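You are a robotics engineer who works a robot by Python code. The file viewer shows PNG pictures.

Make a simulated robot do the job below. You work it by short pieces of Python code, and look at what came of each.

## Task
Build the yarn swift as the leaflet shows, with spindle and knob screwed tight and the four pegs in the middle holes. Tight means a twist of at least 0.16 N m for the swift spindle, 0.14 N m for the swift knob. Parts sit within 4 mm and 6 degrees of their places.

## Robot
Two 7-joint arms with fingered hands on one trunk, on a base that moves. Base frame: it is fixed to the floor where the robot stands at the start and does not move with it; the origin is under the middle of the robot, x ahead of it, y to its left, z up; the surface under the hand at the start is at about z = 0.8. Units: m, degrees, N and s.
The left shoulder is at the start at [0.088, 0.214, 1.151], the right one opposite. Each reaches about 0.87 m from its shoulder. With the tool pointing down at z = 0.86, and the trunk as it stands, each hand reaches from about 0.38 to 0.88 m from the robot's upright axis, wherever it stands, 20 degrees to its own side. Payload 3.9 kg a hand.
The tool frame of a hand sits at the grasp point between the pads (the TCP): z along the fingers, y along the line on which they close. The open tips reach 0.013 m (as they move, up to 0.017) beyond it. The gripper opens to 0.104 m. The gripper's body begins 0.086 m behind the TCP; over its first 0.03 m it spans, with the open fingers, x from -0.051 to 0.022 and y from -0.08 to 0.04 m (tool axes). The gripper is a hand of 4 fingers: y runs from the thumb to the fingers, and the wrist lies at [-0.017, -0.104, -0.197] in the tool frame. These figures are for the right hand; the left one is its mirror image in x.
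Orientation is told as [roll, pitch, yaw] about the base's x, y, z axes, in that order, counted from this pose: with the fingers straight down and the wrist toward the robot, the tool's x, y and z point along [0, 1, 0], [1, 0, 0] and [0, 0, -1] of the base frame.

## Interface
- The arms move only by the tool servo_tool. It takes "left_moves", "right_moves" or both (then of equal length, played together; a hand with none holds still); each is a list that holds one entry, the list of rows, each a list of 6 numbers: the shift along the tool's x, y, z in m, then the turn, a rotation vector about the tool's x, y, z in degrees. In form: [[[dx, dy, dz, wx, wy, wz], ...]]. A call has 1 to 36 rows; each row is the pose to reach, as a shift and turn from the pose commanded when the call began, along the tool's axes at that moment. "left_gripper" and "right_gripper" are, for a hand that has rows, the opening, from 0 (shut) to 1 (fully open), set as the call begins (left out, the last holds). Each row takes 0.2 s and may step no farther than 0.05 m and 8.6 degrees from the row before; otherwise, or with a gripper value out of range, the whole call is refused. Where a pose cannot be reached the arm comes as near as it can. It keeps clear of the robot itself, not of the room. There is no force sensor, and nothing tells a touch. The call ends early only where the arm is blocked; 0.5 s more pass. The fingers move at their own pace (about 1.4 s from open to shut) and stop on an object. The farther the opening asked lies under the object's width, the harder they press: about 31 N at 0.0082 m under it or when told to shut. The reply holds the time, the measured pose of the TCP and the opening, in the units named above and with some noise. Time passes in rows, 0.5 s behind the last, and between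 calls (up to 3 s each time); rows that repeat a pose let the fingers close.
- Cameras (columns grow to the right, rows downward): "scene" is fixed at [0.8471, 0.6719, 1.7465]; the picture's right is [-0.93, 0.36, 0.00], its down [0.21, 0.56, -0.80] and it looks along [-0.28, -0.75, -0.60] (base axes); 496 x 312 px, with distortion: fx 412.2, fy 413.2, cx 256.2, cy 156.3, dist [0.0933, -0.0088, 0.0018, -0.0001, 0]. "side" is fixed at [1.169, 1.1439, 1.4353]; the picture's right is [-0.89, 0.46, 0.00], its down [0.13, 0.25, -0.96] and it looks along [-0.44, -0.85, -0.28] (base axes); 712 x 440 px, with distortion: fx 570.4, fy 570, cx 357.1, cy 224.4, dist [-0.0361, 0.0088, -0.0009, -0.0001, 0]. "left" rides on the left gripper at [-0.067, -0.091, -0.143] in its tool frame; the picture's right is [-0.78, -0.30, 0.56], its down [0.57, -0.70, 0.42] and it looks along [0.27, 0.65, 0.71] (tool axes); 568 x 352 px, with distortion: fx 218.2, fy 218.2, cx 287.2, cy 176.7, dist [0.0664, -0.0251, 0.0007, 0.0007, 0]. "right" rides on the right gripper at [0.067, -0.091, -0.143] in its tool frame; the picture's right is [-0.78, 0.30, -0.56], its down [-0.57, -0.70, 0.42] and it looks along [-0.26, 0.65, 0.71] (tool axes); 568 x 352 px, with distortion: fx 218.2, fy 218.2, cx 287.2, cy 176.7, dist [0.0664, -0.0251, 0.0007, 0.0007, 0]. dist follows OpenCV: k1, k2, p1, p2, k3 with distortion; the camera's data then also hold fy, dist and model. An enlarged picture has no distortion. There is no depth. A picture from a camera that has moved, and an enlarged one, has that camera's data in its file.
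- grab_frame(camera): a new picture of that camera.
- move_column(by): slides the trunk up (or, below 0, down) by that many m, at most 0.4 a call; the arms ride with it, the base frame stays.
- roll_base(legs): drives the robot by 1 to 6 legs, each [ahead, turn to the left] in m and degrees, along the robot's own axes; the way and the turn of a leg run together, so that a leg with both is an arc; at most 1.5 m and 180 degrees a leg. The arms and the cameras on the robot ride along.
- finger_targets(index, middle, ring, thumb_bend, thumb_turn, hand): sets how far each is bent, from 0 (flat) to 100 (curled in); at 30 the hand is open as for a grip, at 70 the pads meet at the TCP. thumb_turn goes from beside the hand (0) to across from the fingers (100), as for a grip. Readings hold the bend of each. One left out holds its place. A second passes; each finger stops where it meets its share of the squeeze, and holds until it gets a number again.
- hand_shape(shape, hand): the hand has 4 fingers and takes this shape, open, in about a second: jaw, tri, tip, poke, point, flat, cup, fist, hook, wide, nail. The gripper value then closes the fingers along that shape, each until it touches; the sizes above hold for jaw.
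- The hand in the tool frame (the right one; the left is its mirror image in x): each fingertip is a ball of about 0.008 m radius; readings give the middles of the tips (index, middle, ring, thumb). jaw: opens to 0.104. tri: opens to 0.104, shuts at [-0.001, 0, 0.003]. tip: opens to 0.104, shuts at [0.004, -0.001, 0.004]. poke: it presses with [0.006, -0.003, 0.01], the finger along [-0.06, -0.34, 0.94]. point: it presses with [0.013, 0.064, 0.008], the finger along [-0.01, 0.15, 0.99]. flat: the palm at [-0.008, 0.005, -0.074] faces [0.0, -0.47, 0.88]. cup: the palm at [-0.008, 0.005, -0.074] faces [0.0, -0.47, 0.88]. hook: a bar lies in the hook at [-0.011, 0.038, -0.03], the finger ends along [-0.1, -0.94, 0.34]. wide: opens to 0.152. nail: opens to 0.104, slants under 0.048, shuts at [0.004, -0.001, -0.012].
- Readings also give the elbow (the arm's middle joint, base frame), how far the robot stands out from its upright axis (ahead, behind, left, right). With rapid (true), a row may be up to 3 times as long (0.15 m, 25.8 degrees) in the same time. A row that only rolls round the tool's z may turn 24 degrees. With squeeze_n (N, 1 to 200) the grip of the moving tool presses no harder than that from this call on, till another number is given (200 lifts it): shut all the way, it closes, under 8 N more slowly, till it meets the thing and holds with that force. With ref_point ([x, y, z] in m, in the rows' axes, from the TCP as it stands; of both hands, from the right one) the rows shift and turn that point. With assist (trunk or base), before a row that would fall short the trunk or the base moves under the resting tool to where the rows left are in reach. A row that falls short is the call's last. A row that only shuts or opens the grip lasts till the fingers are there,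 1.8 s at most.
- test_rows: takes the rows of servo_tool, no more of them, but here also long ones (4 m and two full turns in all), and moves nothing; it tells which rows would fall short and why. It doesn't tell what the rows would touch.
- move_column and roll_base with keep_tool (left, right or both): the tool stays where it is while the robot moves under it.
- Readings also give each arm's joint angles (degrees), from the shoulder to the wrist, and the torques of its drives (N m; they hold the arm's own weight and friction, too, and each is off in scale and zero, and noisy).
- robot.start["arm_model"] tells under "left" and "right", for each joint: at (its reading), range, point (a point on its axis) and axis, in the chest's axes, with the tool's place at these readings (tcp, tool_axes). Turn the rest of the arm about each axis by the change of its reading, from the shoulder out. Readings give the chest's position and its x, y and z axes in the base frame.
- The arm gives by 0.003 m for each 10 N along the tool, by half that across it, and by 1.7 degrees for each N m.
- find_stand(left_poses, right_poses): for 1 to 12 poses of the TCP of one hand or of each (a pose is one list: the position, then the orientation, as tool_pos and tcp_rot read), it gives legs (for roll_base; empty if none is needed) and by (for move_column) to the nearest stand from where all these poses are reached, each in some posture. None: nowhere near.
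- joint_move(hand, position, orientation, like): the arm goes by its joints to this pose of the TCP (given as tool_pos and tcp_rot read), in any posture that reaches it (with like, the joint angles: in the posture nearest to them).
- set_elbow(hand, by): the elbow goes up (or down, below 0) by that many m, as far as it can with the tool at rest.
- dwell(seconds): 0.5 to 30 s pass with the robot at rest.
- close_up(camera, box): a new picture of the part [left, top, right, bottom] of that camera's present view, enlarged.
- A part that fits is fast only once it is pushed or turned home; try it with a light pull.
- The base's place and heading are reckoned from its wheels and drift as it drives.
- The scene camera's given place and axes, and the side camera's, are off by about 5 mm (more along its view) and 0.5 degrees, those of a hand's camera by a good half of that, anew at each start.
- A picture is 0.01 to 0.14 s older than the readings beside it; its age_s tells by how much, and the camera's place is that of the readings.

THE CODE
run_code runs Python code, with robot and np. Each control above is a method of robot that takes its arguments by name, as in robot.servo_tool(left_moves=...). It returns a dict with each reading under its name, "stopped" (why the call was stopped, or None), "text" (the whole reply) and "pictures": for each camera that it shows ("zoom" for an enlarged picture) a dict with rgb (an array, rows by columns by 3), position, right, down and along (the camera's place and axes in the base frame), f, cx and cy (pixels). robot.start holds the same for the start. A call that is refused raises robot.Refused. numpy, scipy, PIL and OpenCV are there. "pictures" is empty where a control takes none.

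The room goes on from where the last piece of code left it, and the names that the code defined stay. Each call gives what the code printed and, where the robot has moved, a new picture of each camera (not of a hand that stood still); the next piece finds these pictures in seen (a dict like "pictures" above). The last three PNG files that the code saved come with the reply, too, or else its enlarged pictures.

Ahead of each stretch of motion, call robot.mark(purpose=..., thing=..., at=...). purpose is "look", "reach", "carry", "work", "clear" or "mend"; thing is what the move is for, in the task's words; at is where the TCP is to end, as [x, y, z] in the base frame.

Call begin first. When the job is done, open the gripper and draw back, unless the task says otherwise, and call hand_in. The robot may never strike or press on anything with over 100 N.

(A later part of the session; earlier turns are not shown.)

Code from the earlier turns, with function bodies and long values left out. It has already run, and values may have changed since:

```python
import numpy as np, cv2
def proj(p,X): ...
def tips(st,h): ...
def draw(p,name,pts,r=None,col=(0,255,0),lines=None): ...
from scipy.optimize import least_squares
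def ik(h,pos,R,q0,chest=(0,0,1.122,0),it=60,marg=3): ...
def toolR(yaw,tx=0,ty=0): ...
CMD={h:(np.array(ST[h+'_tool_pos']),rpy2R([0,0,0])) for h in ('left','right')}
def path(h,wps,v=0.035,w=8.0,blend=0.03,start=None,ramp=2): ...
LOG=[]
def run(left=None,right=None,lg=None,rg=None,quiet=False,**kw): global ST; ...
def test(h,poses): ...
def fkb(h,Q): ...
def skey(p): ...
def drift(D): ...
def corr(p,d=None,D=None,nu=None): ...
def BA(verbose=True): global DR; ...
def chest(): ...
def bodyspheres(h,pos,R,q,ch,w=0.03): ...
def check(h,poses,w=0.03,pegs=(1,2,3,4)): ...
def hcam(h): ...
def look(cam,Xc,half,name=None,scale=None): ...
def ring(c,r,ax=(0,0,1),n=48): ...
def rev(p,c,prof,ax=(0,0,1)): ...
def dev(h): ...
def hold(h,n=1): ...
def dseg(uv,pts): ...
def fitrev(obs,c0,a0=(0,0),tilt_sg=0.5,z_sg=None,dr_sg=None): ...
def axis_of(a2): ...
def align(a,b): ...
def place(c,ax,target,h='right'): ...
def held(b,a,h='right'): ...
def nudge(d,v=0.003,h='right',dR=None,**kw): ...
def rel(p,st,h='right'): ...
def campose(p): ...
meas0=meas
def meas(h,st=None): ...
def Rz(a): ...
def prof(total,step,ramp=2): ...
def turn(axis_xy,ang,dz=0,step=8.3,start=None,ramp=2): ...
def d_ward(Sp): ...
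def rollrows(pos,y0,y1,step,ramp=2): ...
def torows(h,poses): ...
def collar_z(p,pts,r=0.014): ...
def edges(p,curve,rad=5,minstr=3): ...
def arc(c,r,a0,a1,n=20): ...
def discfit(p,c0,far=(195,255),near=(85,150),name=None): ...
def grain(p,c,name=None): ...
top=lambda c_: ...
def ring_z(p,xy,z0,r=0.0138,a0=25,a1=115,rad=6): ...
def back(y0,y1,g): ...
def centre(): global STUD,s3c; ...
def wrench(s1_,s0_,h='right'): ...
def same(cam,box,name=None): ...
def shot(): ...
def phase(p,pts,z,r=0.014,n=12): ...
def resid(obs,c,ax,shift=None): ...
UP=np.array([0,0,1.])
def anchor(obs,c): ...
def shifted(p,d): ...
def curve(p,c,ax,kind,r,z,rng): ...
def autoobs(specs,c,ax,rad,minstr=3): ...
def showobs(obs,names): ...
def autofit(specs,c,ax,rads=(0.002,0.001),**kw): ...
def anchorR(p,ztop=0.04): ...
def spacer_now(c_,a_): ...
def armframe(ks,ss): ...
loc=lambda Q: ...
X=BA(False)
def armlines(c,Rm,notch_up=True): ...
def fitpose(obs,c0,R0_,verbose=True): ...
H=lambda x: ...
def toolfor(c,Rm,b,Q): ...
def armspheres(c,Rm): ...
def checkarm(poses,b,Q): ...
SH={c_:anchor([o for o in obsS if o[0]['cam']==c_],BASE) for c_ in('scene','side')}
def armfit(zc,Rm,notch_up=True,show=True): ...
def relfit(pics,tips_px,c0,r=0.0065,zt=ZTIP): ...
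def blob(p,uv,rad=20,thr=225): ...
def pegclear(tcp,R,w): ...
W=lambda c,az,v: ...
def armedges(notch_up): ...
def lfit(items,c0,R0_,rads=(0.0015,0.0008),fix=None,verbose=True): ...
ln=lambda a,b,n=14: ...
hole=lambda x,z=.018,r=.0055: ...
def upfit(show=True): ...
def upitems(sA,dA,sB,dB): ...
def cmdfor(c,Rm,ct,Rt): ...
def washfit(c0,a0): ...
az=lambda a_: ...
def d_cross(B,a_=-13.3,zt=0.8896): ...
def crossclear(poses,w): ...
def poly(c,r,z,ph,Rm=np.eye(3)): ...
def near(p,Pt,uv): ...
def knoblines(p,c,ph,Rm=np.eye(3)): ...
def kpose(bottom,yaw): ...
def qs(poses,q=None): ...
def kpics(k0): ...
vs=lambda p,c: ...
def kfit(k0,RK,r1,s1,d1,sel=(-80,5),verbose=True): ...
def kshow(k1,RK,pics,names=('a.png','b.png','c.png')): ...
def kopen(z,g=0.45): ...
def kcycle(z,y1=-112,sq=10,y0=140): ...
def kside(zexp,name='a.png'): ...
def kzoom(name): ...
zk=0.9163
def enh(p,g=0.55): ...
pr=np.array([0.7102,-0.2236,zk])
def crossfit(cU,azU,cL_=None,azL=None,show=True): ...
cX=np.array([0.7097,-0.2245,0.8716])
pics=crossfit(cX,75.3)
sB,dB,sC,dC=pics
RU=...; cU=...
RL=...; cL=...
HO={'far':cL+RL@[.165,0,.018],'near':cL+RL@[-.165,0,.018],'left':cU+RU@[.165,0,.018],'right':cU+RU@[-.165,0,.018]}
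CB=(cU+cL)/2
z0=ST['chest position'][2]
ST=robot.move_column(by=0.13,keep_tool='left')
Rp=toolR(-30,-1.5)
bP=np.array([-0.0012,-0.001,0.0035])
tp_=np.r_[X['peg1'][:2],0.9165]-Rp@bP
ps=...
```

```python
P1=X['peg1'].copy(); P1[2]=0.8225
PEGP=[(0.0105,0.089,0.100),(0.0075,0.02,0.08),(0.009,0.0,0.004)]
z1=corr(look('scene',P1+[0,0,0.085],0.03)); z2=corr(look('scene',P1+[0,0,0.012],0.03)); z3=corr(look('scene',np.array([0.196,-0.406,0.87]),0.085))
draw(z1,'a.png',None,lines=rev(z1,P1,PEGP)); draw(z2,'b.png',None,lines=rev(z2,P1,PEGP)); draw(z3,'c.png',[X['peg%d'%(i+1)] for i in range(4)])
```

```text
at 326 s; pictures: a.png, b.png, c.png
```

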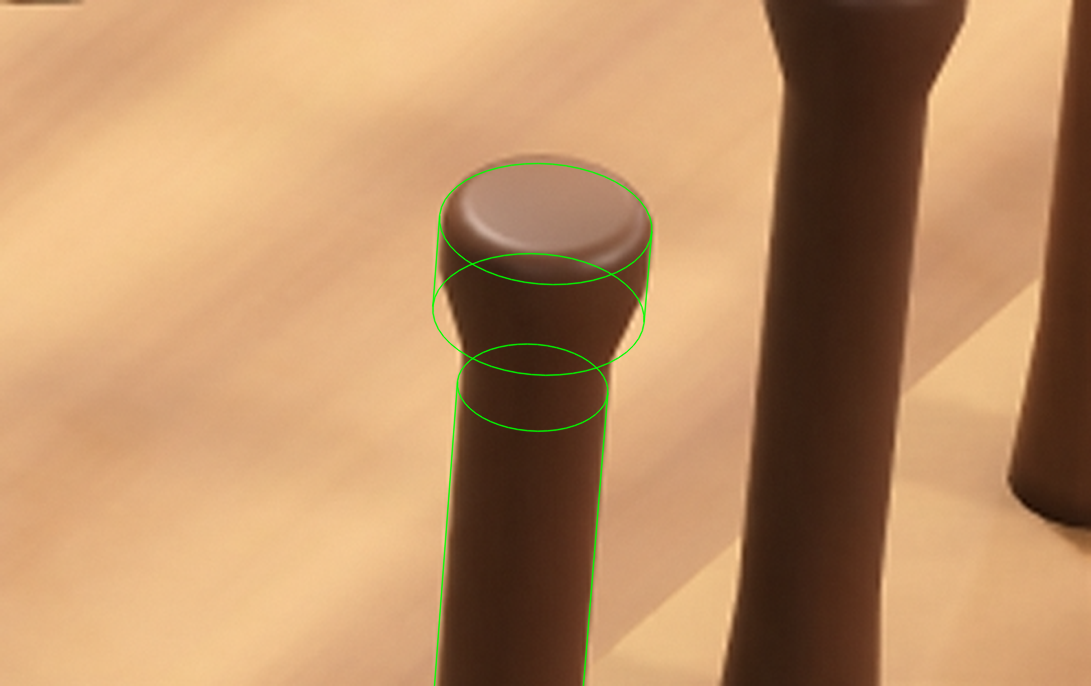

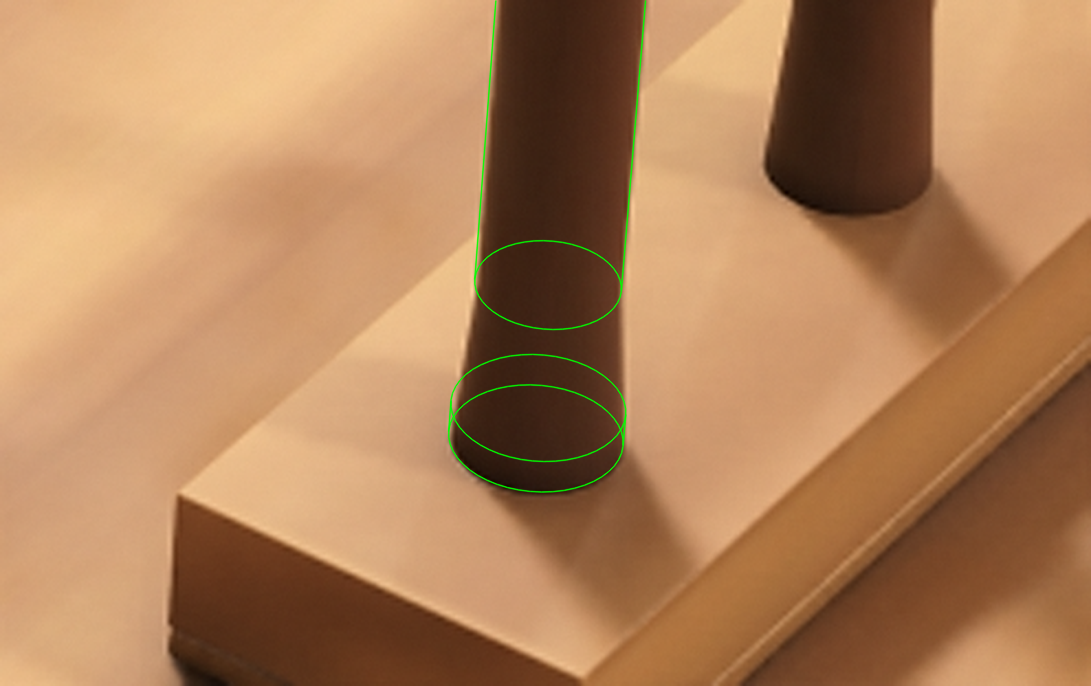

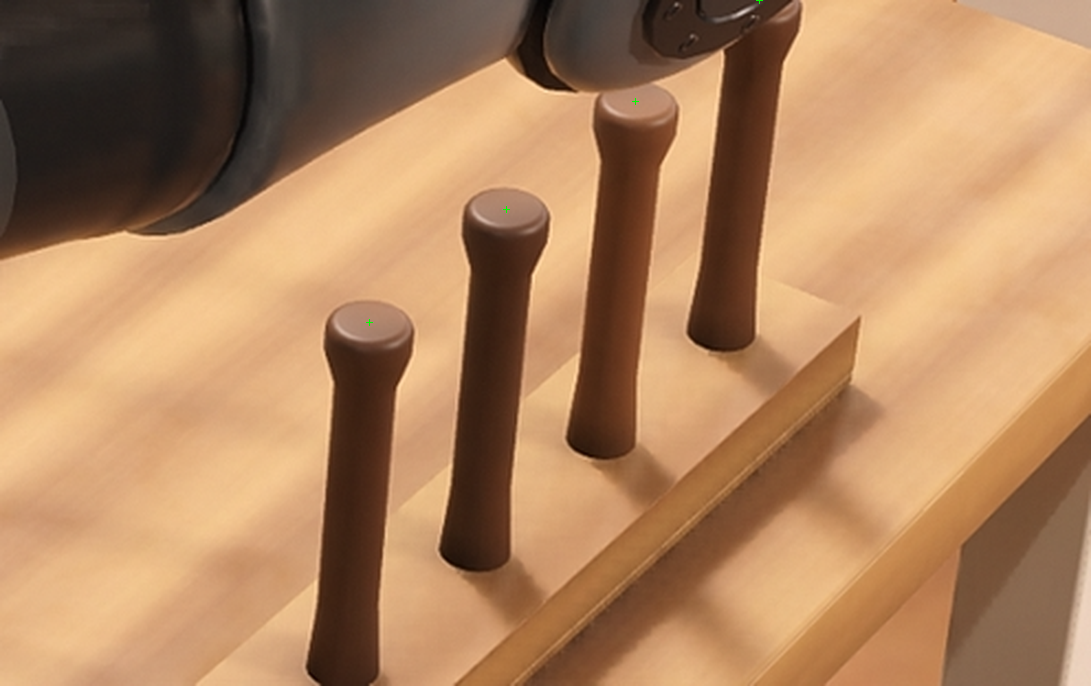

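```python
PEGP=[(0.0105,0.094,0.100),(0.0074,0.02,0.083),(0.009,0.0,0.001)]
HG=0.072; bP=np.array([-0.0012,-0.0016,0.0035])
def pegfoot(i): return np.r_[X['peg%d'%i][:2],0.8225]
def reachpeg(i,via,yaw=-30):
    Rp=toolR(yaw,-1.5); tp_=pegfoot(i)+[0,0,HG]-Rp@bP
    return path('right',via+[(tp_+[0.018,0.004,0.075],Rp,0.04),(tp_+[0,0,0.05],Rp,0.016),(tp_,Rp,0.011)],ramp=2),tp_,Rp
ps,tp_,Rp=reachpeg(1,[(np.array([0.45,-0.33,1.0]),toolR(-45),0.045)])
check('right',ps,w=0.04,pegs=(2,3,4))
robot.mark(purpose='reach',thing='peg',at=[float(x) for x in tp_])
run(right=ps,rg=0.37,squeeze_n=18)
P1=pegfoot(1); T_=tips(ST,'right'); print(((T_-P1)*1000).round(1))
r1=corr(look('right',P1+[0,0,0.05],0.06)); z1=corr(look('scene',P1+[0,0,0.075],0.04))
draw(r1,'a.png',T_[[0,1,3]],0.0075,lines=rev(r1,P1,PEGP)); draw(z1,'b.png',T_[[0,1,3]],0.0075,lines=rev(z1,P1,PEGP))
```

```text
rows 19 min clearance leaflet/pegs/wardrobe [0.175 0.03  0.124] at rows [18 18  0] ik err 0.0002 q end [-50.   6.  22. 112.  52. -39. -41.]
right t=330.6 pos [ 0.2757 -0.3584  0.8971] rot [0.2, -1.6, -30.0] dev mm [ 1.2  1.8 -0.9] deg [ 0.12 -0.22 -0.05] w 0.0375 
   q [-58.2, 38.7, -3.1, 106.3, 17.6, -7.3, 21.0] tau [-4.91, 5.13, 5.25, 4.49, -0.66, 0.68, 0.05] elbow [-0.0085, -0.1458, 1.334] chest z 1.4531 stopped None
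[[ 31.5  -4.4  71.7]
 [ 22.3 -21.1  71.9]
 [-19.  -20.1 128.5]
 [-20.8  17.   70.8]]
at 331 s; pictures: scene, right, side, a.png, b.png
```

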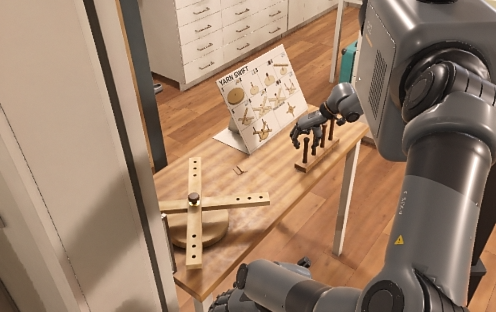

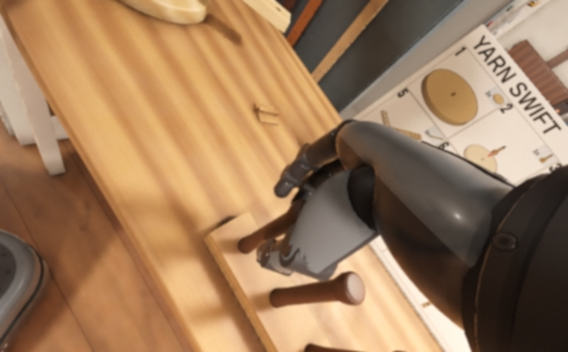

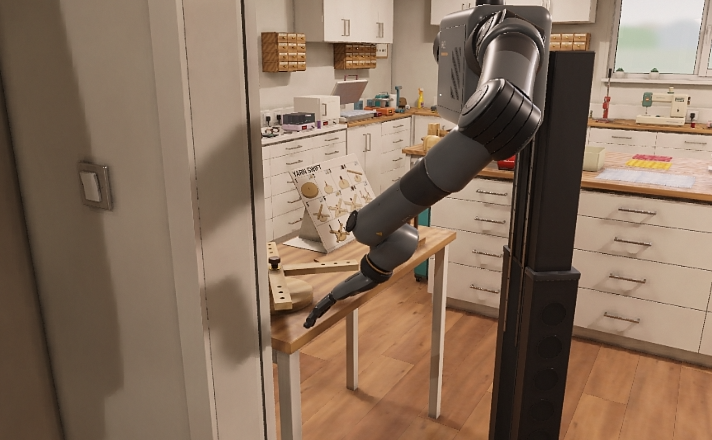

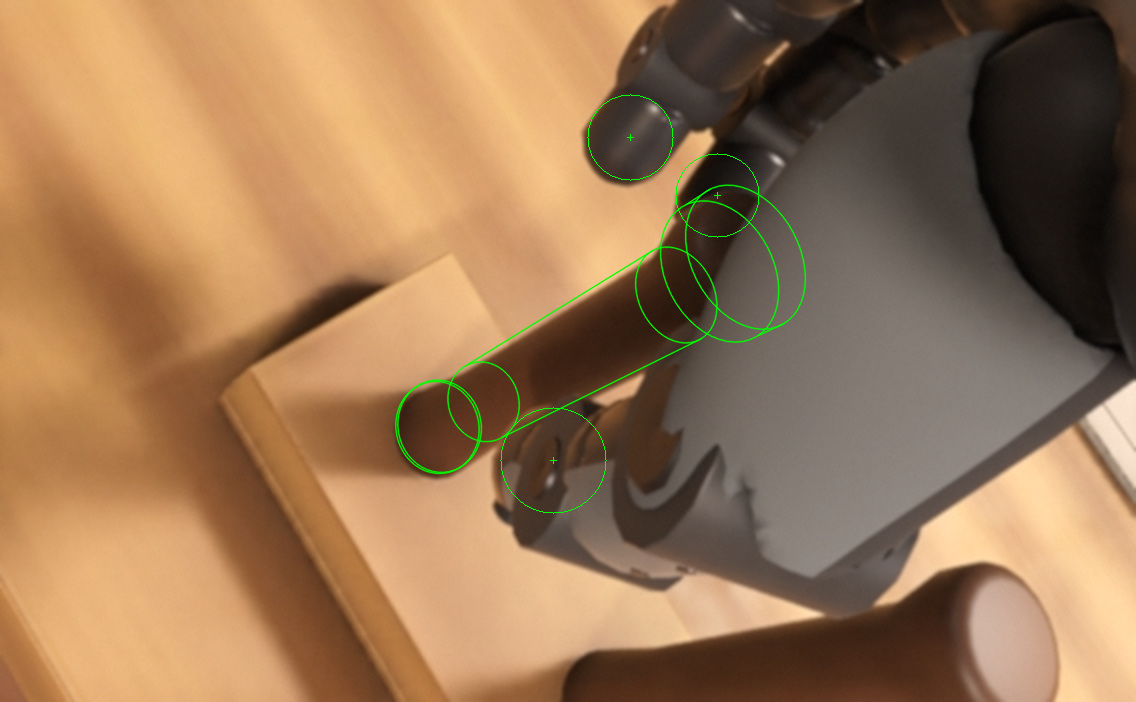

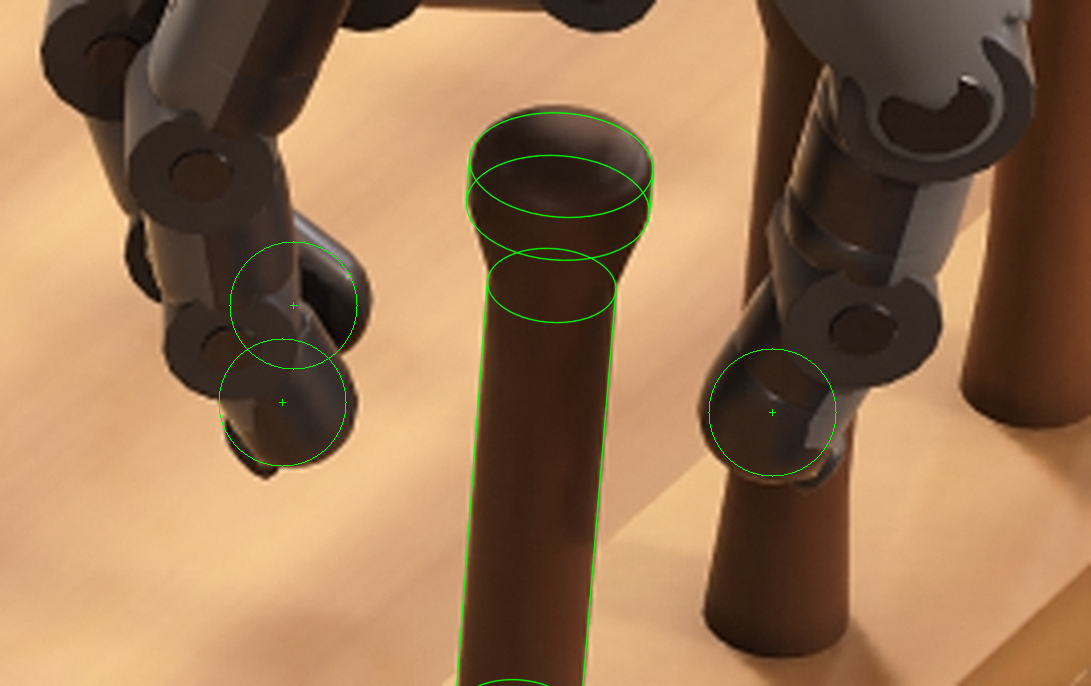

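```python
pc,Rc=CMD['right']; p1=pc+Rc@[-0.0019,-0.0015,0]
robot.mark(purpose='carry',thing='peg',at=[float(x) for x in HO['left']+[0,0,HG+0.0035]])
run(right=[(p1,Rc)]*2,quiet=True)
run(right=hold('right'),rg=0); L0=LOG[-1]; print(np.round(np.array(ST['right_fingertips'])[[0,1,3]]*1000,1).tolist())
p_,R_=meas('right'); bPf=R_.T@(P1-p_); aPf=R_.T@UP; print(bPf)
run(right=path('right',[(p1+[0,0,0.04],Rc,0.008)],ramp=2)); print(np.round(np.array(ST['right_fingertips'])[[0,1,3]]*1000,1).tolist(),wrench(LOG[-1],L0))
p_,R_=meas('right'); f0=p_+R_@bPf; a0=R_@aPf
r1=corr(look('right',f0+[0,0,0.01],0.045)); z1=corr(look('scene',f0+[0,0,0.035],0.065)); z2=corr(look('scene',f0+[0,0,-0.01],0.03))
for p,n in((r1,'a.png'),(z1,'b.png'),(z2,'c.png')): draw(p,n,None,lines=rev(p,f0,PEGP,a0))
```

```text
right t=333.0 pos [ 0.2733 -0.3601  0.8984] rot [0.1, -1.6, -30.0] dev mm [1.1 1.  0.4] deg [ 0.07 -0.13 -0.03] w 0.0084 
   q [-58.6, 39.2, -2.9, 106.3, 17.8, -6.9, 21.1] tau [-5.28, 6.0, 5.33, 4.46, -0.66, 0.75, 0.06] elbow [-0.0089, -0.1462, 1.3357] chest z 1.4531 stopped None
[[6.9, 8.1, 3.6], [-11.3, 10.5, 2.9], [-0.2, -14.4, 3.0]]
[-0.0009 -0.0025  0.0758]
right t=335.0 pos [ 0.2711 -0.3607  0.937 ] rot [0.2, -1.6, -30.0] dev mm [-1.1  0.4 -1. ] deg [ 0.15 -0.18 -0.06] w 0.007 
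   q [-64.8, 41.7, 0.7, 113.9, 18.4, -8.8, 23.4] tau [-5.43, 5.82, 5.22, 4.67, -0.55, 0.83, 0.0] elbow [-0.0241, -0.1447, 1.3669] chest z 1.4531 stopped None
[[7.1, 8.5, 3.2], [-11.3, 10.5, 2.9], [-0.1, -11.9, 1.9]] (array([-0.1,  0.7,  0.3]), array([ 0.01, -0.05,  0.09]), array([1.91, 0.13]))
at 335 s; pictures: scene, right, side, a.png, b.png, c.png
```

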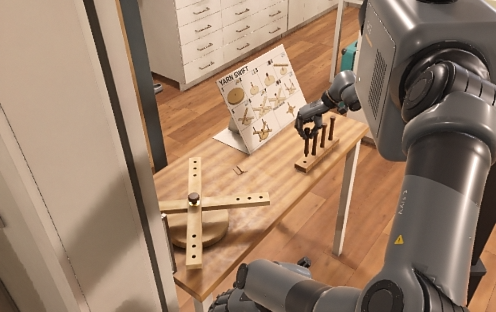

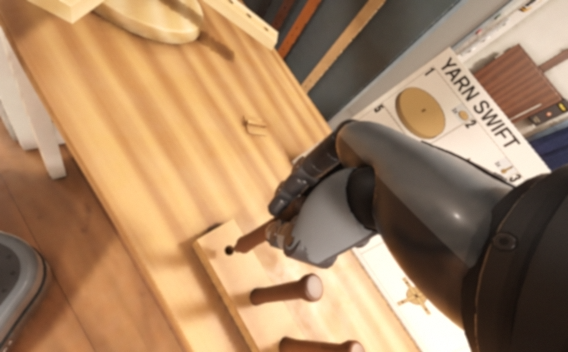

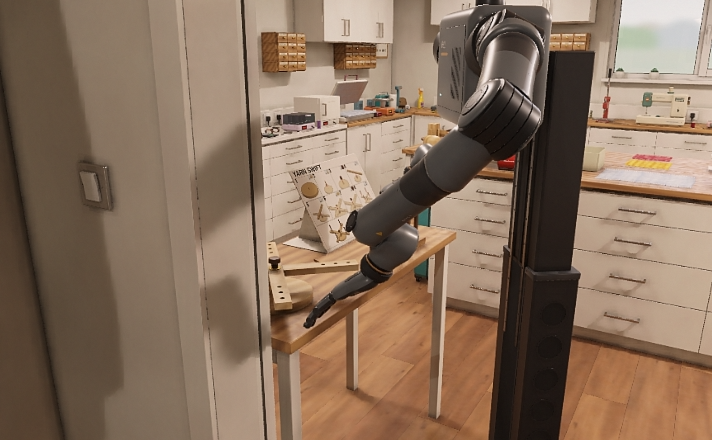

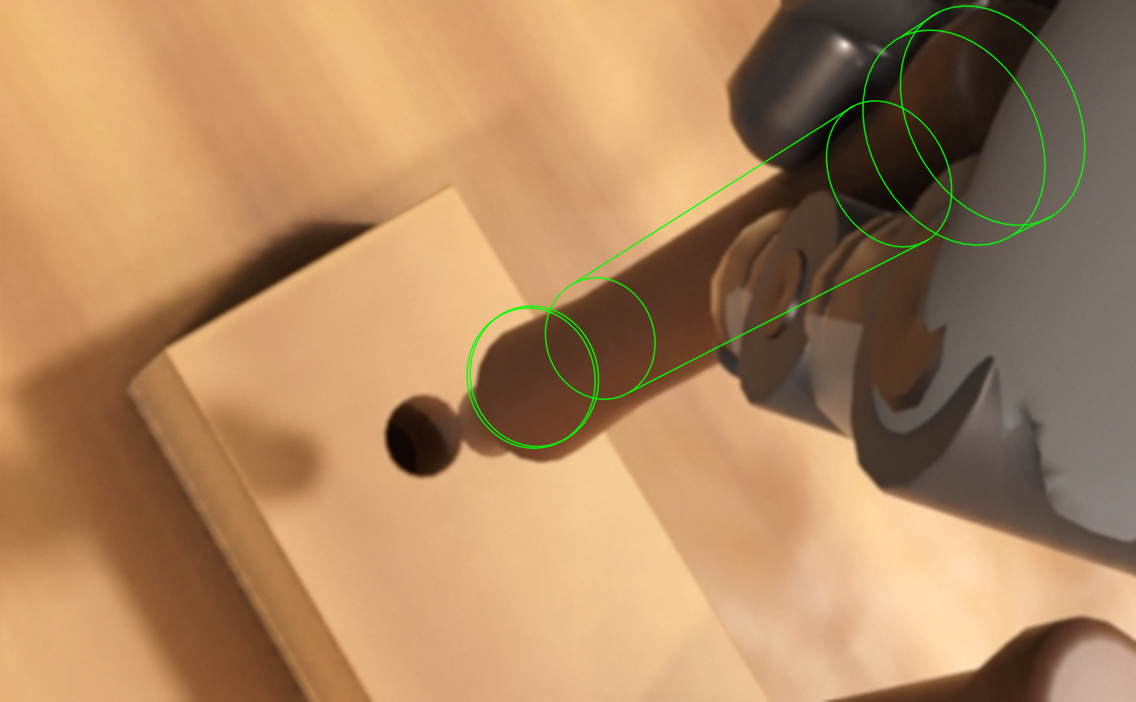

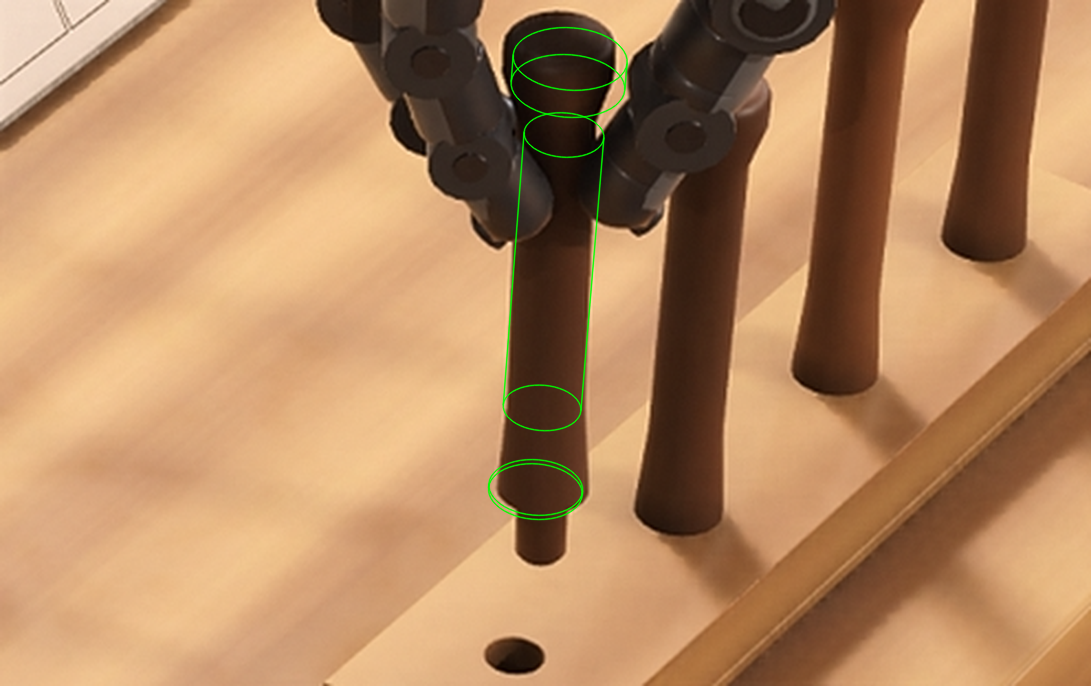

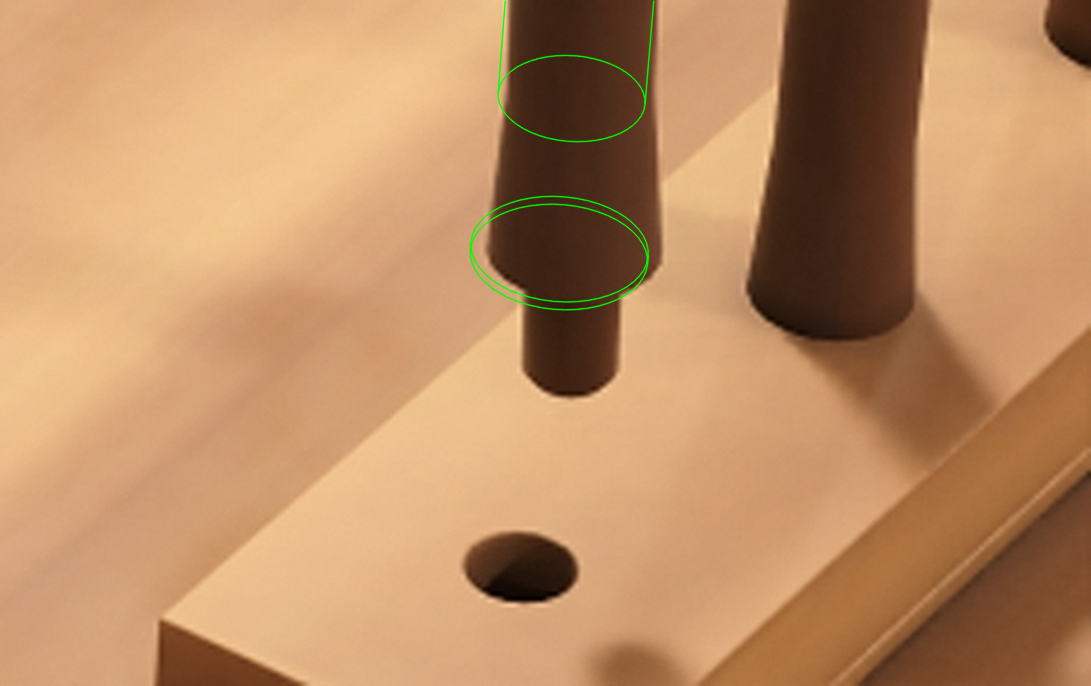

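```python
PEGP=[(0.0105,0.094,0.100),(0.0074,0.02,0.083),(0.009,0.0,0.001),(0.005,-0.015,0.0)]
def pegfit(f0,a0,specs,rads=(0.003,0.0015,0.0008),**kw):
    f,a,ob=f0,a0,None
    for rad in rads:
        ob=autoobs(specs,f,a,rad); f,a=fitrev(ob,f,a[:2],**kw)
    return f,a,ob
def sp_fixed(p,shaft=(0.022,0.058),head=False):
    s=[(p,'sil',0.0074,shaft,sg) for sg in(-1,1)]+[(p,'sil',0.005,(-0.013,-0.007),sg) for sg in(-1,1)]+[(p,'ring',0.009,0.0003,(45,85)),(p,'ring',0.009,0.0003,(-85,-45))]
    return s
def sp_hand(p): return [(p,'sil',0.0074,(0.022,0.045),-1),(p,'sil',0.0074,(0.022,0.04),1),(p,'ring',0.009,0.0003,(30,100)),(p,'ring',0.009,0.0003,(-100,-30))]
f,a,ob=pegfit(f0+[-0.001,0,0.001],a0+[0.025,-0.01,0],sp_fixed(z1)+sp_fixed(z2,(0.018,0.026))[2:]+sp_hand(r1),tilt_sg=0.05,z_sg=0.002)
for p,n in((r1,'a.png'),(z1,'b.png'),(z2,'c.png')): draw(p,n,None,lines=rev(p,f,PEGP,a))
bPf=R_.T@(f-p_); aPf=R_.T@a; print(bPf,aPf)
```

```text
fit [ 0.2684 -0.3617  0.8608] axis [ 0.0266 -0.0286  0.9992] tilt 2.2 dr -0.03 rms 0.75 sd mm [0.04 0.07 0.08] deg [0.1 0.2]
fit [ 0.2684 -0.3617  0.8609] axis [ 0.0257 -0.0311  0.9992] tilt 2.3 dr -0.02 rms 0.63 sd mm [0.04 0.07 0.08] deg [0.1 0.2]
fit [ 0.2684 -0.3617  0.8609] axis [ 0.0254 -0.0298  0.9992] tilt 2.2 dr -0.03 rms 0.55 sd mm [0.04 0.07 0.08] deg [0.1 0.2]
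[-0.0025 -0.004   0.076 ] [-0.0092  0.0644 -0.9979]
at 335 s; pictures: a.png, b.png, c.png
```

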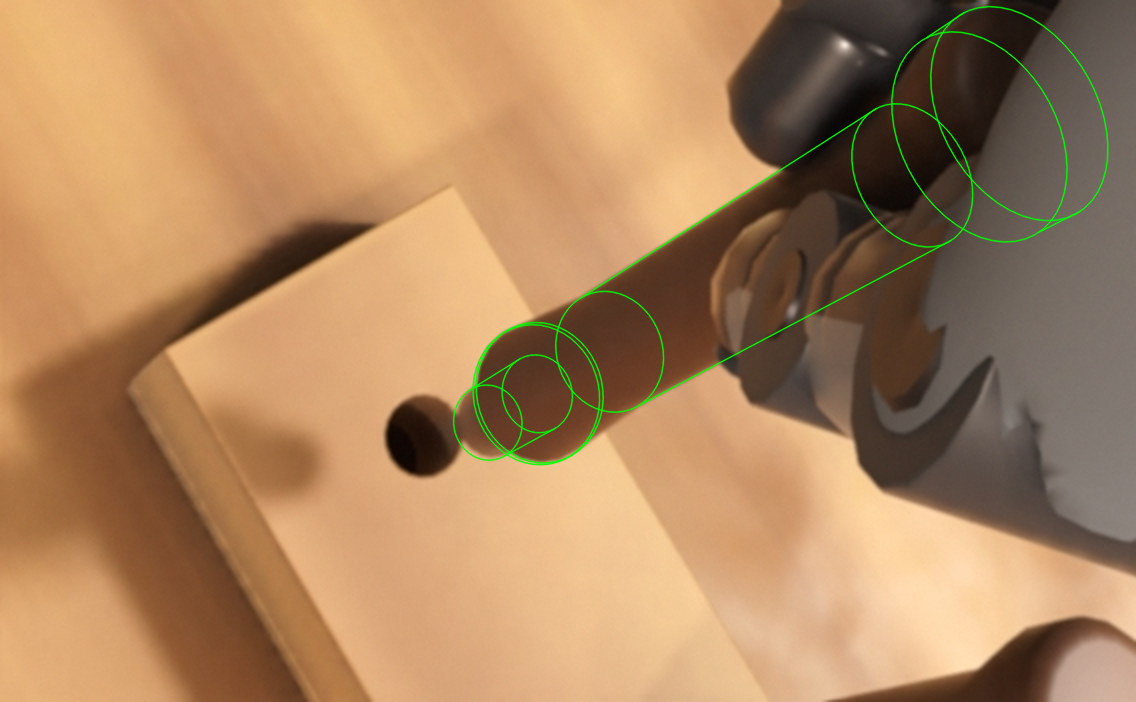

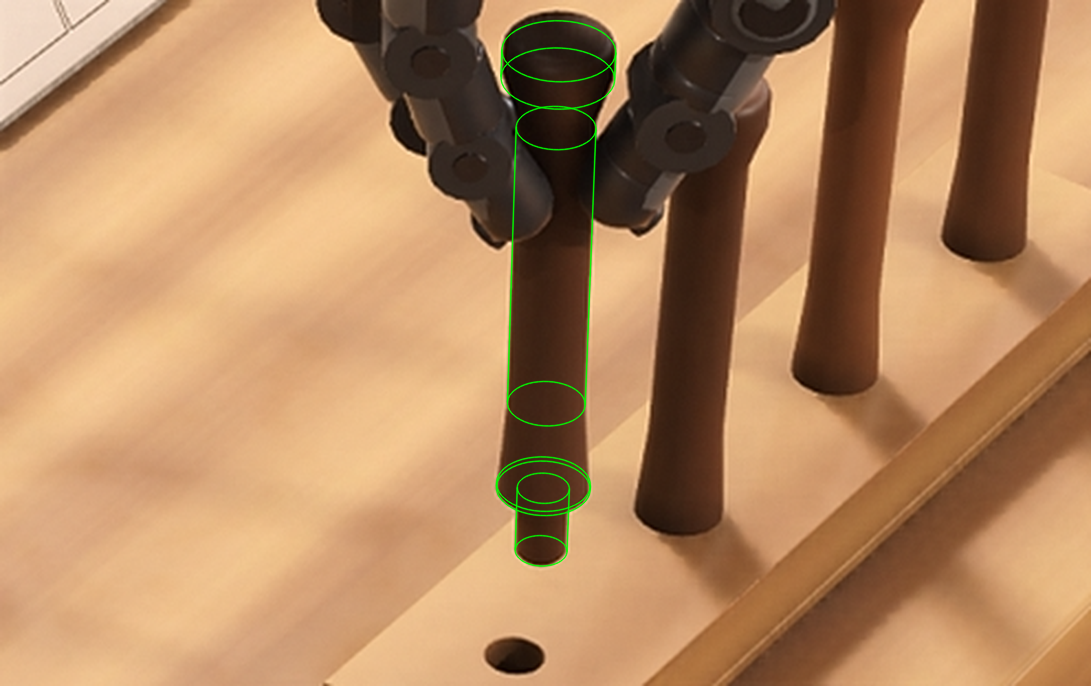

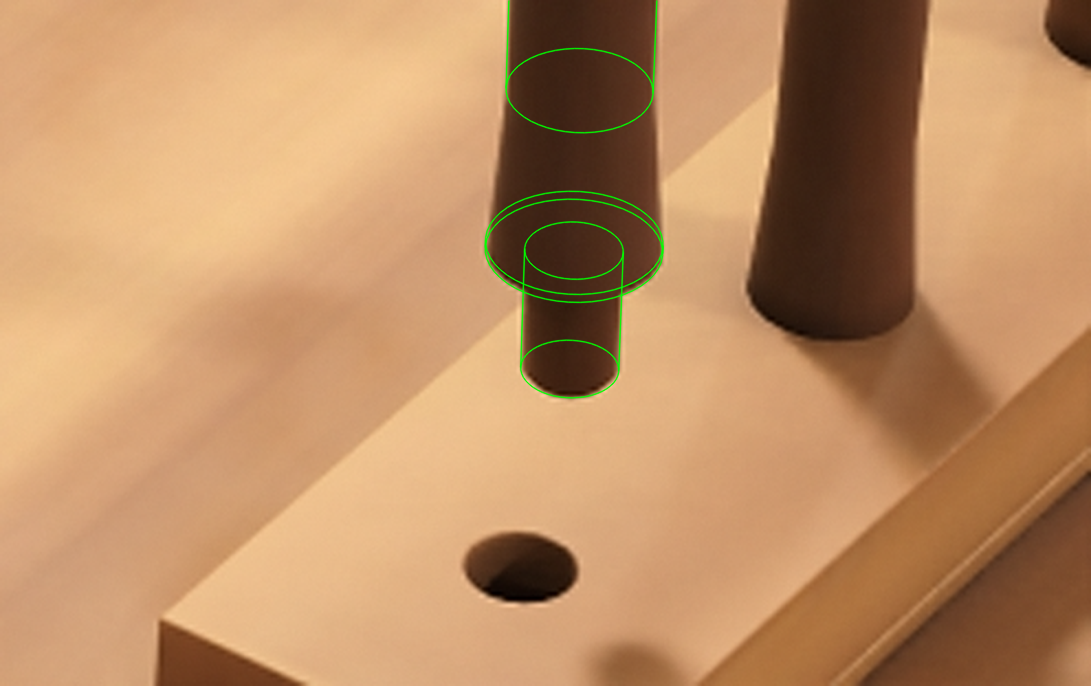

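```python
def pegpose(foot,yaw):
    R0p=toolR(yaw); R=align(R0p@aPf,UP)@R0p; return np.array(foot)-R@bPf,R
def carrypeg(via,hole_,yaw):
    return path('right',via+[(*pegpose(hole_+np.r_[(via[-1][0][:2]-hole_[:2])/np.linalg.norm(via[-1][0][:2]-hole_[:2])*0.012,0.048],yaw),0.04),(*pegpose(hole_+[0,0,0.033],yaw),0.012),(*pegpose(hole_+[0,0,0.0215],yaw),0.007)],ramp=2)
def pegsweep(ps,placed):
    F=np.array([p+R@bPf for p,R in ps]); tipz=F[:,2]-0.016
    dk=np.linalg.norm(F[:,:2]-CB[:2],axis=1); out={'knob':np.round(np.max(np.c_[dk-0.026,tipz-0.919],1).min(),3)}
    for k in placed: out[k]=np.round(np.linalg.norm(F[:,:2]-HO[k][:2],axis=1).min()-0.02,3)
    over=[i for i in range(len(F)) if dk[i]<0.26]; out['tip over arms']=np.round((tipz[over]-0.8896)*1000).tolist(); print(out)
ps=carrypeg([(*pegpose([0.33,-0.35,0.915],-30),0.025),(*pegpose([0.52,-0.30,0.95],-30),0.042),(*pegpose([0.66,-0.19,0.952],-30),0.042)],HO['left'],-30)
check('right',ps,w=0.02,pegs=(2,3,4)); test('right',ps); pegsweep(ps,[]); print(qs(ps)[:,[0,3,5]].round().T)
```

```text
rows 22 min clearance leaflet/pegs/wardrobe [0.202 0.041 0.076] at rows [ 0  0 20] ik err 0.0002 q end [  2.  -3. -38.  88. -34. -65.  54.]
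every row is in reach
right fingertips at the last pose, as now bent (base frame): [[0.763, -0.061, 0.984], [0.755, -0.078, 0.984], [0.73, -0.084, 1.051], [0.742, -0.057, 0.984]]
{'knob': np.float64(0.037), 'tip over arms': [35.0, 41.0, 44.0, 45.0, 46.0, 46.0, 45.0, 42.0, 38.0, 34.0, 28.0, 20.0, 12.0, 7.0, 5.0]}
[[-59. -58. -57. -55. -52. -48. -44. -39. -34. -30. -27. -24. -20. -16. -13.  -9.  -5.  -2.  -0.   1.   1.   2.]
 [120. 123. 126. 129. 132. 133. 133. 132. 130. 128. 125. 121. 117. 112. 108. 102.  97.  92.  90.  88.  88.  88.]
 [-29. -34. -38. -42. -45. -48. -52. -54. -57. -59. -59. -60. -61. -62. -63. -64. -65. -66. -65. -65. -65. -65.]]
at 335 s; pictures: scene, side
```

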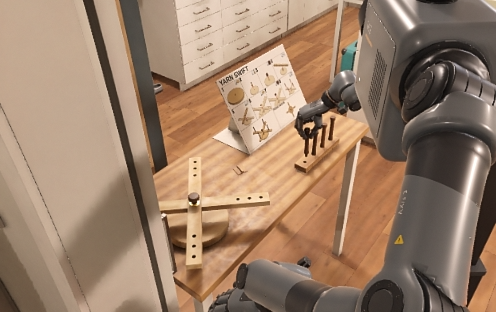

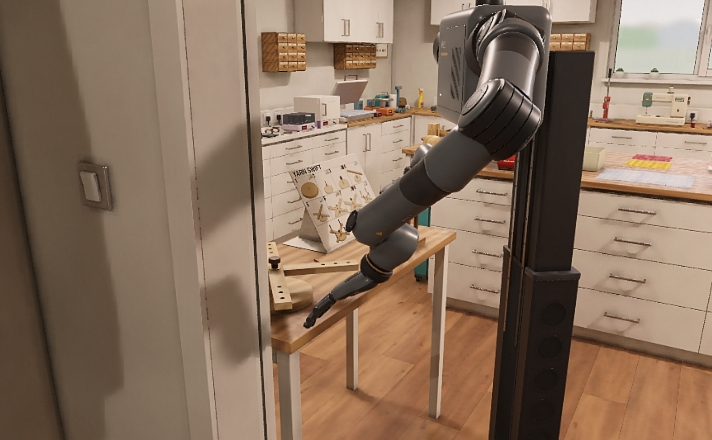

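```python
run(right=ps)
def pegpics(h_,fixed=('scene','side')):
    out={'right':corr(look('right',h_+[0,0,0.025],0.04))}
    for c_ in fixed: out[c_]=shifted(look(c_,h_+[0,0,0.032],0.045),SH[c_])
    return out
p_,R_=meas('right'); f0=p_+R_@bPf; a0=R_@aPf; h_=HO['left']; print('kin foot-hole',((f0-h_)*1000).round(1),a0.round(3))
PP=pegpics(h_)
for p,n in zip(PP.values(),('a.png','b.png','c.png')): draw(p,n,None,lines=rev(p,f0,PEGP,a0)+[ring(h_,0.0055)])
```

```text
right t=339.7 pos [ 0.7516 -0.0624  0.9844] rot [-0.2, -3.4, -30.1] dev mm [ 0.4 -0.1 -2.6] deg [ 0.36  0.05 -0.05] w 0.0065 
   q [13.0, 12.4, -52.7, 90.7, -20.3, -72.0, 70.3] tau [9.51, -3.86, 3.66, 7.83, -1.5, 0.41, 0.02] elbow [0.3285, -0.1587, 1.1754] chest z 1.4526 stopped None
kin foot-hole [ 0.3  0.4 18.9] [ 0.001 -0.006  1.   ]
at 340 s; pictures: scene, right, side, a.png, b.png, c.png
```

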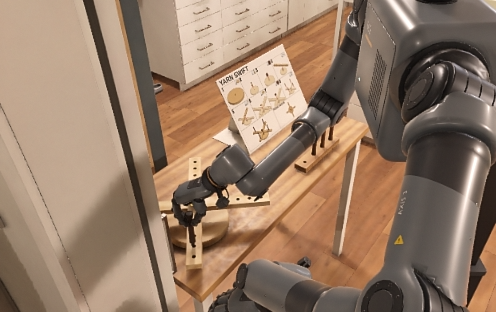

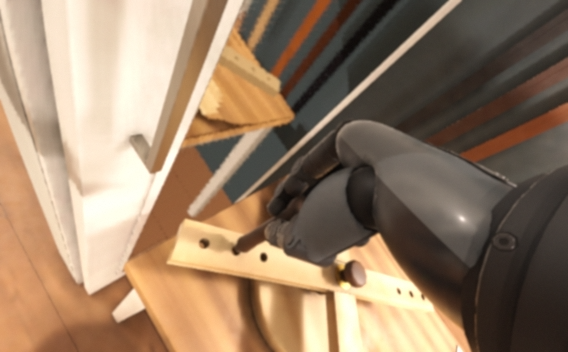

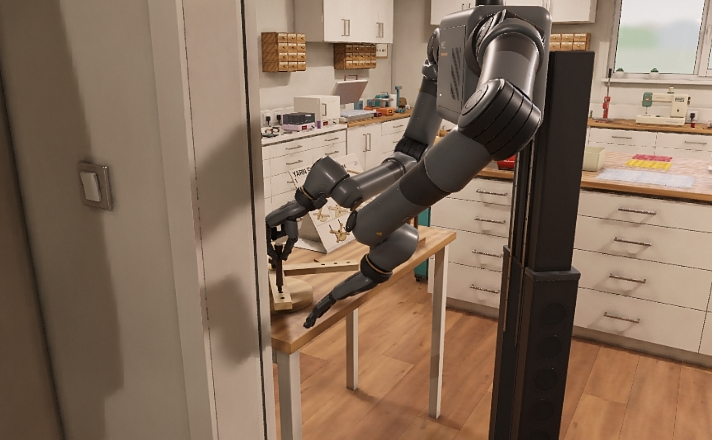

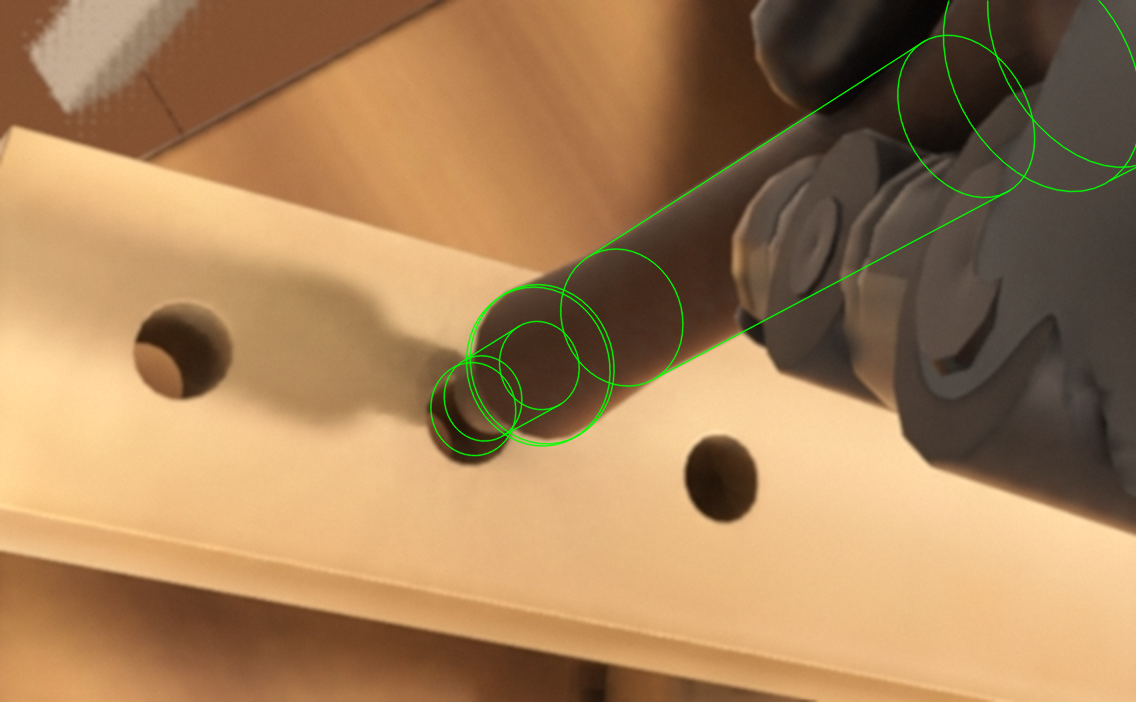

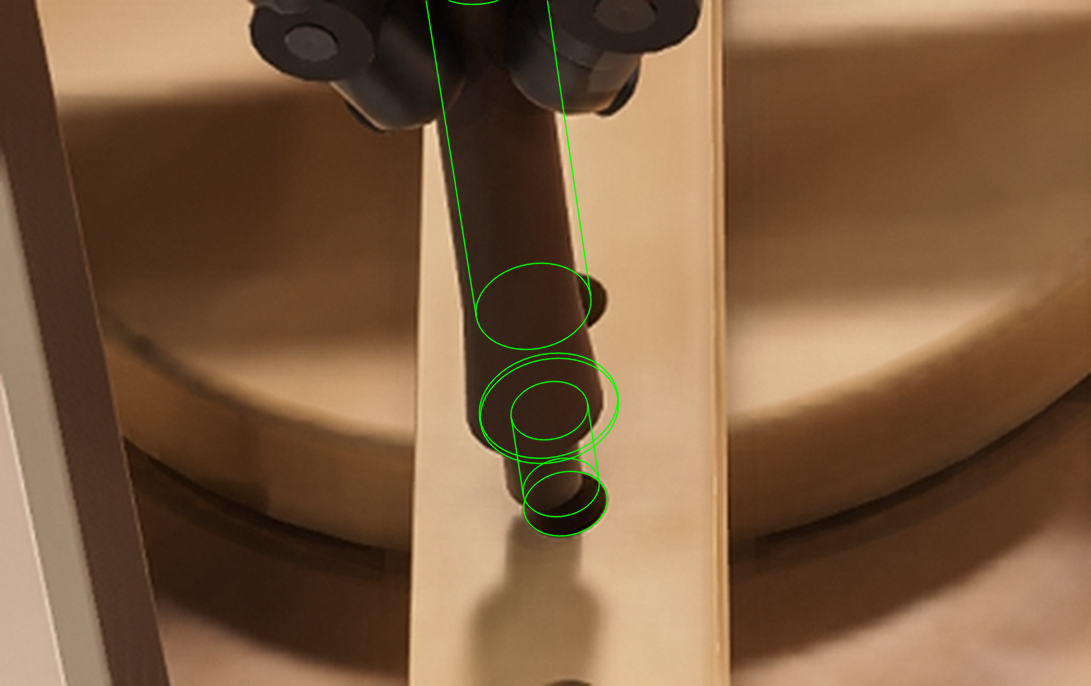

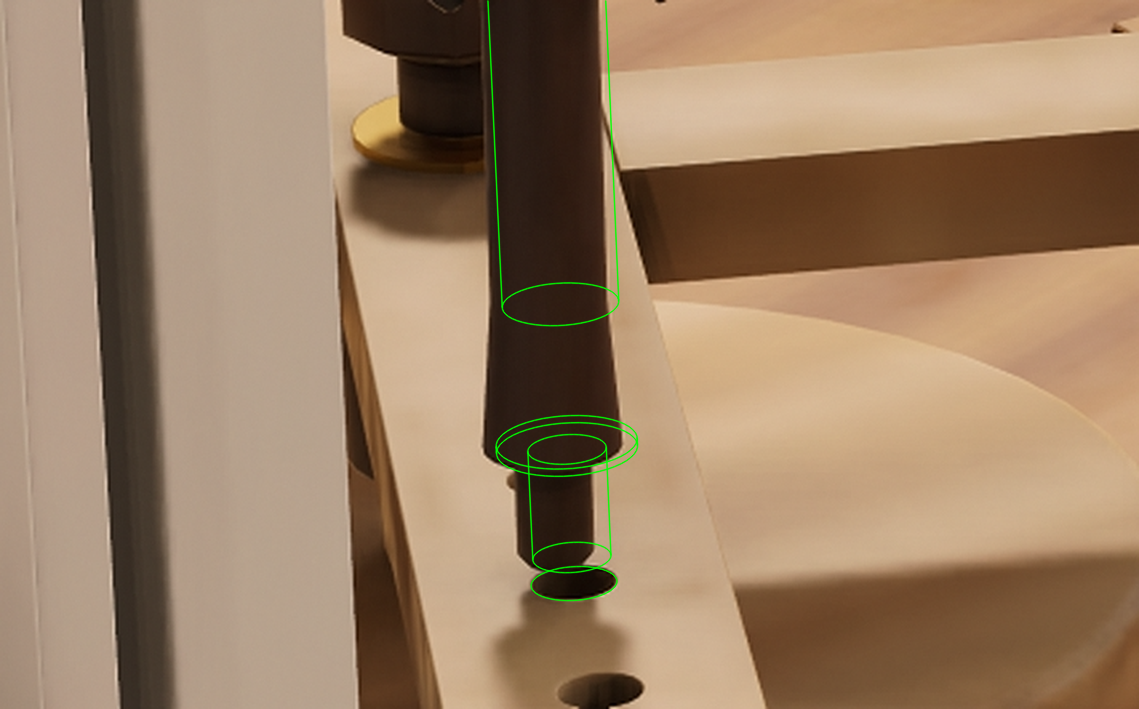

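```python
ARMDIR={'left':RU[:,0],'right':-RU[:,0],'far':RL[:,0],'near':-RL[:,0]}
def anchorholes(p,k,verbose=True):
    """shift a picture so that the two free holes beside hole k match"""
    cs=[HO[k]+ARMDIR[k]*d for d in(-0.035,0.035)]; d=HO[k]-p['position']; d/=np.linalg.norm(d); e1=np.cross(d,UP); e1/=np.linalg.norm(e1); e2=np.cross(d,e1); q=dict(p)
    for rad in(0.003,0.0015,0.0008):
        ob=[(c_,edges(q,ring(c_,0.0055,UP,32),rad*q['f']/((c_-q['position'])@q['along']),4)) for c_ in cs]; ob=[o for o in ob if len(o[1])>12]
        def res(x):
            t=dict(q); t['position']=q['position']+x[0]*e1+x[1]*e2
            return np.concatenate([dseg(proj(t,ring(c_,0.0055,UP,96)),E) for c_,E in ob])/1.5
        s=least_squares(res,[0,0],x_scale=.001,loss='cauchy',f_scale=1.5); q['position']=q['position']+s.x[0]*e1+s.x[1]*e2
    if verbose: print(p['cam'],'anchor mm',((q['position']-p['position'])*1000).round(2),'holes',len(ob),'med %.2f'%np.median(np.abs(s.fun)))
    return q
def pegmeas(k,f0,a0,fixed=('scene','side'),PP=None,z_sg=0.002,show=True):
    h_=HO[k]; PP=PP or pegpics(h_,fixed)
    PP['right']=anchorholes(corr(look('right',h_+[0,0,0.02],0.05)),k)
    specs=sp_hand(PP['right'])
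    for c_ in fixed: specs+=sp_fixed(PP[c_],(0.024,0.05))
    f,a,ob=pegfit(f0,a0,specs,tilt_sg=0.03,z_sg=z_sg)
    print('foot-hole',((f-h_)*1000).round(2),'tip-hole',((f-a*0.016-h_)*1000).round(2),'axis',a.round(3))
    if show:
        for p,n in zip(PP.values(),('a.png','b.png','c.png')): draw(p,n,None,lines=rev(p,f,PEGP,a)+[ring(h_+ARMDIR[k]*d,0.0055) for d in(-0.035,0,0.035)])
    return f,a
f,a=pegmeas('left',f0+[0.0015,0,0],a0)
```

```text
right anchor mm [ 1.09 -0.44  0.45] holes 2 med 0.79
fit [ 0.7523 -0.0664  0.9086] axis [-0.0099  0.0105  0.9999] tilt 0.8 dr -0.01 rms 1.44 sd mm [0.03 0.08 0.06] deg [0.1 0.2]
fit [ 0.7523 -0.0664  0.9086] axis [-0.0085  0.0129  0.9999] tilt 0.9 dr -0.01 rms 0.91 sd mm [0.03 0.08 0.06] deg [0.1 0.2]
fit [ 0.7523 -0.0664  0.9086] axis [-0.0092  0.0107  0.9999] tilt 0.8 dr -0.01 rms 0.63 sd mm [0.03 0.08 0.06] deg [0.1 0.2]
foot-hole [ 1.91 -0.76 19.22] tip-hole [ 2.06 -0.93  3.22] axis [-0.009  0.011  1.   ]
at 340 s; pictures: a.png, b.png, c.png
```

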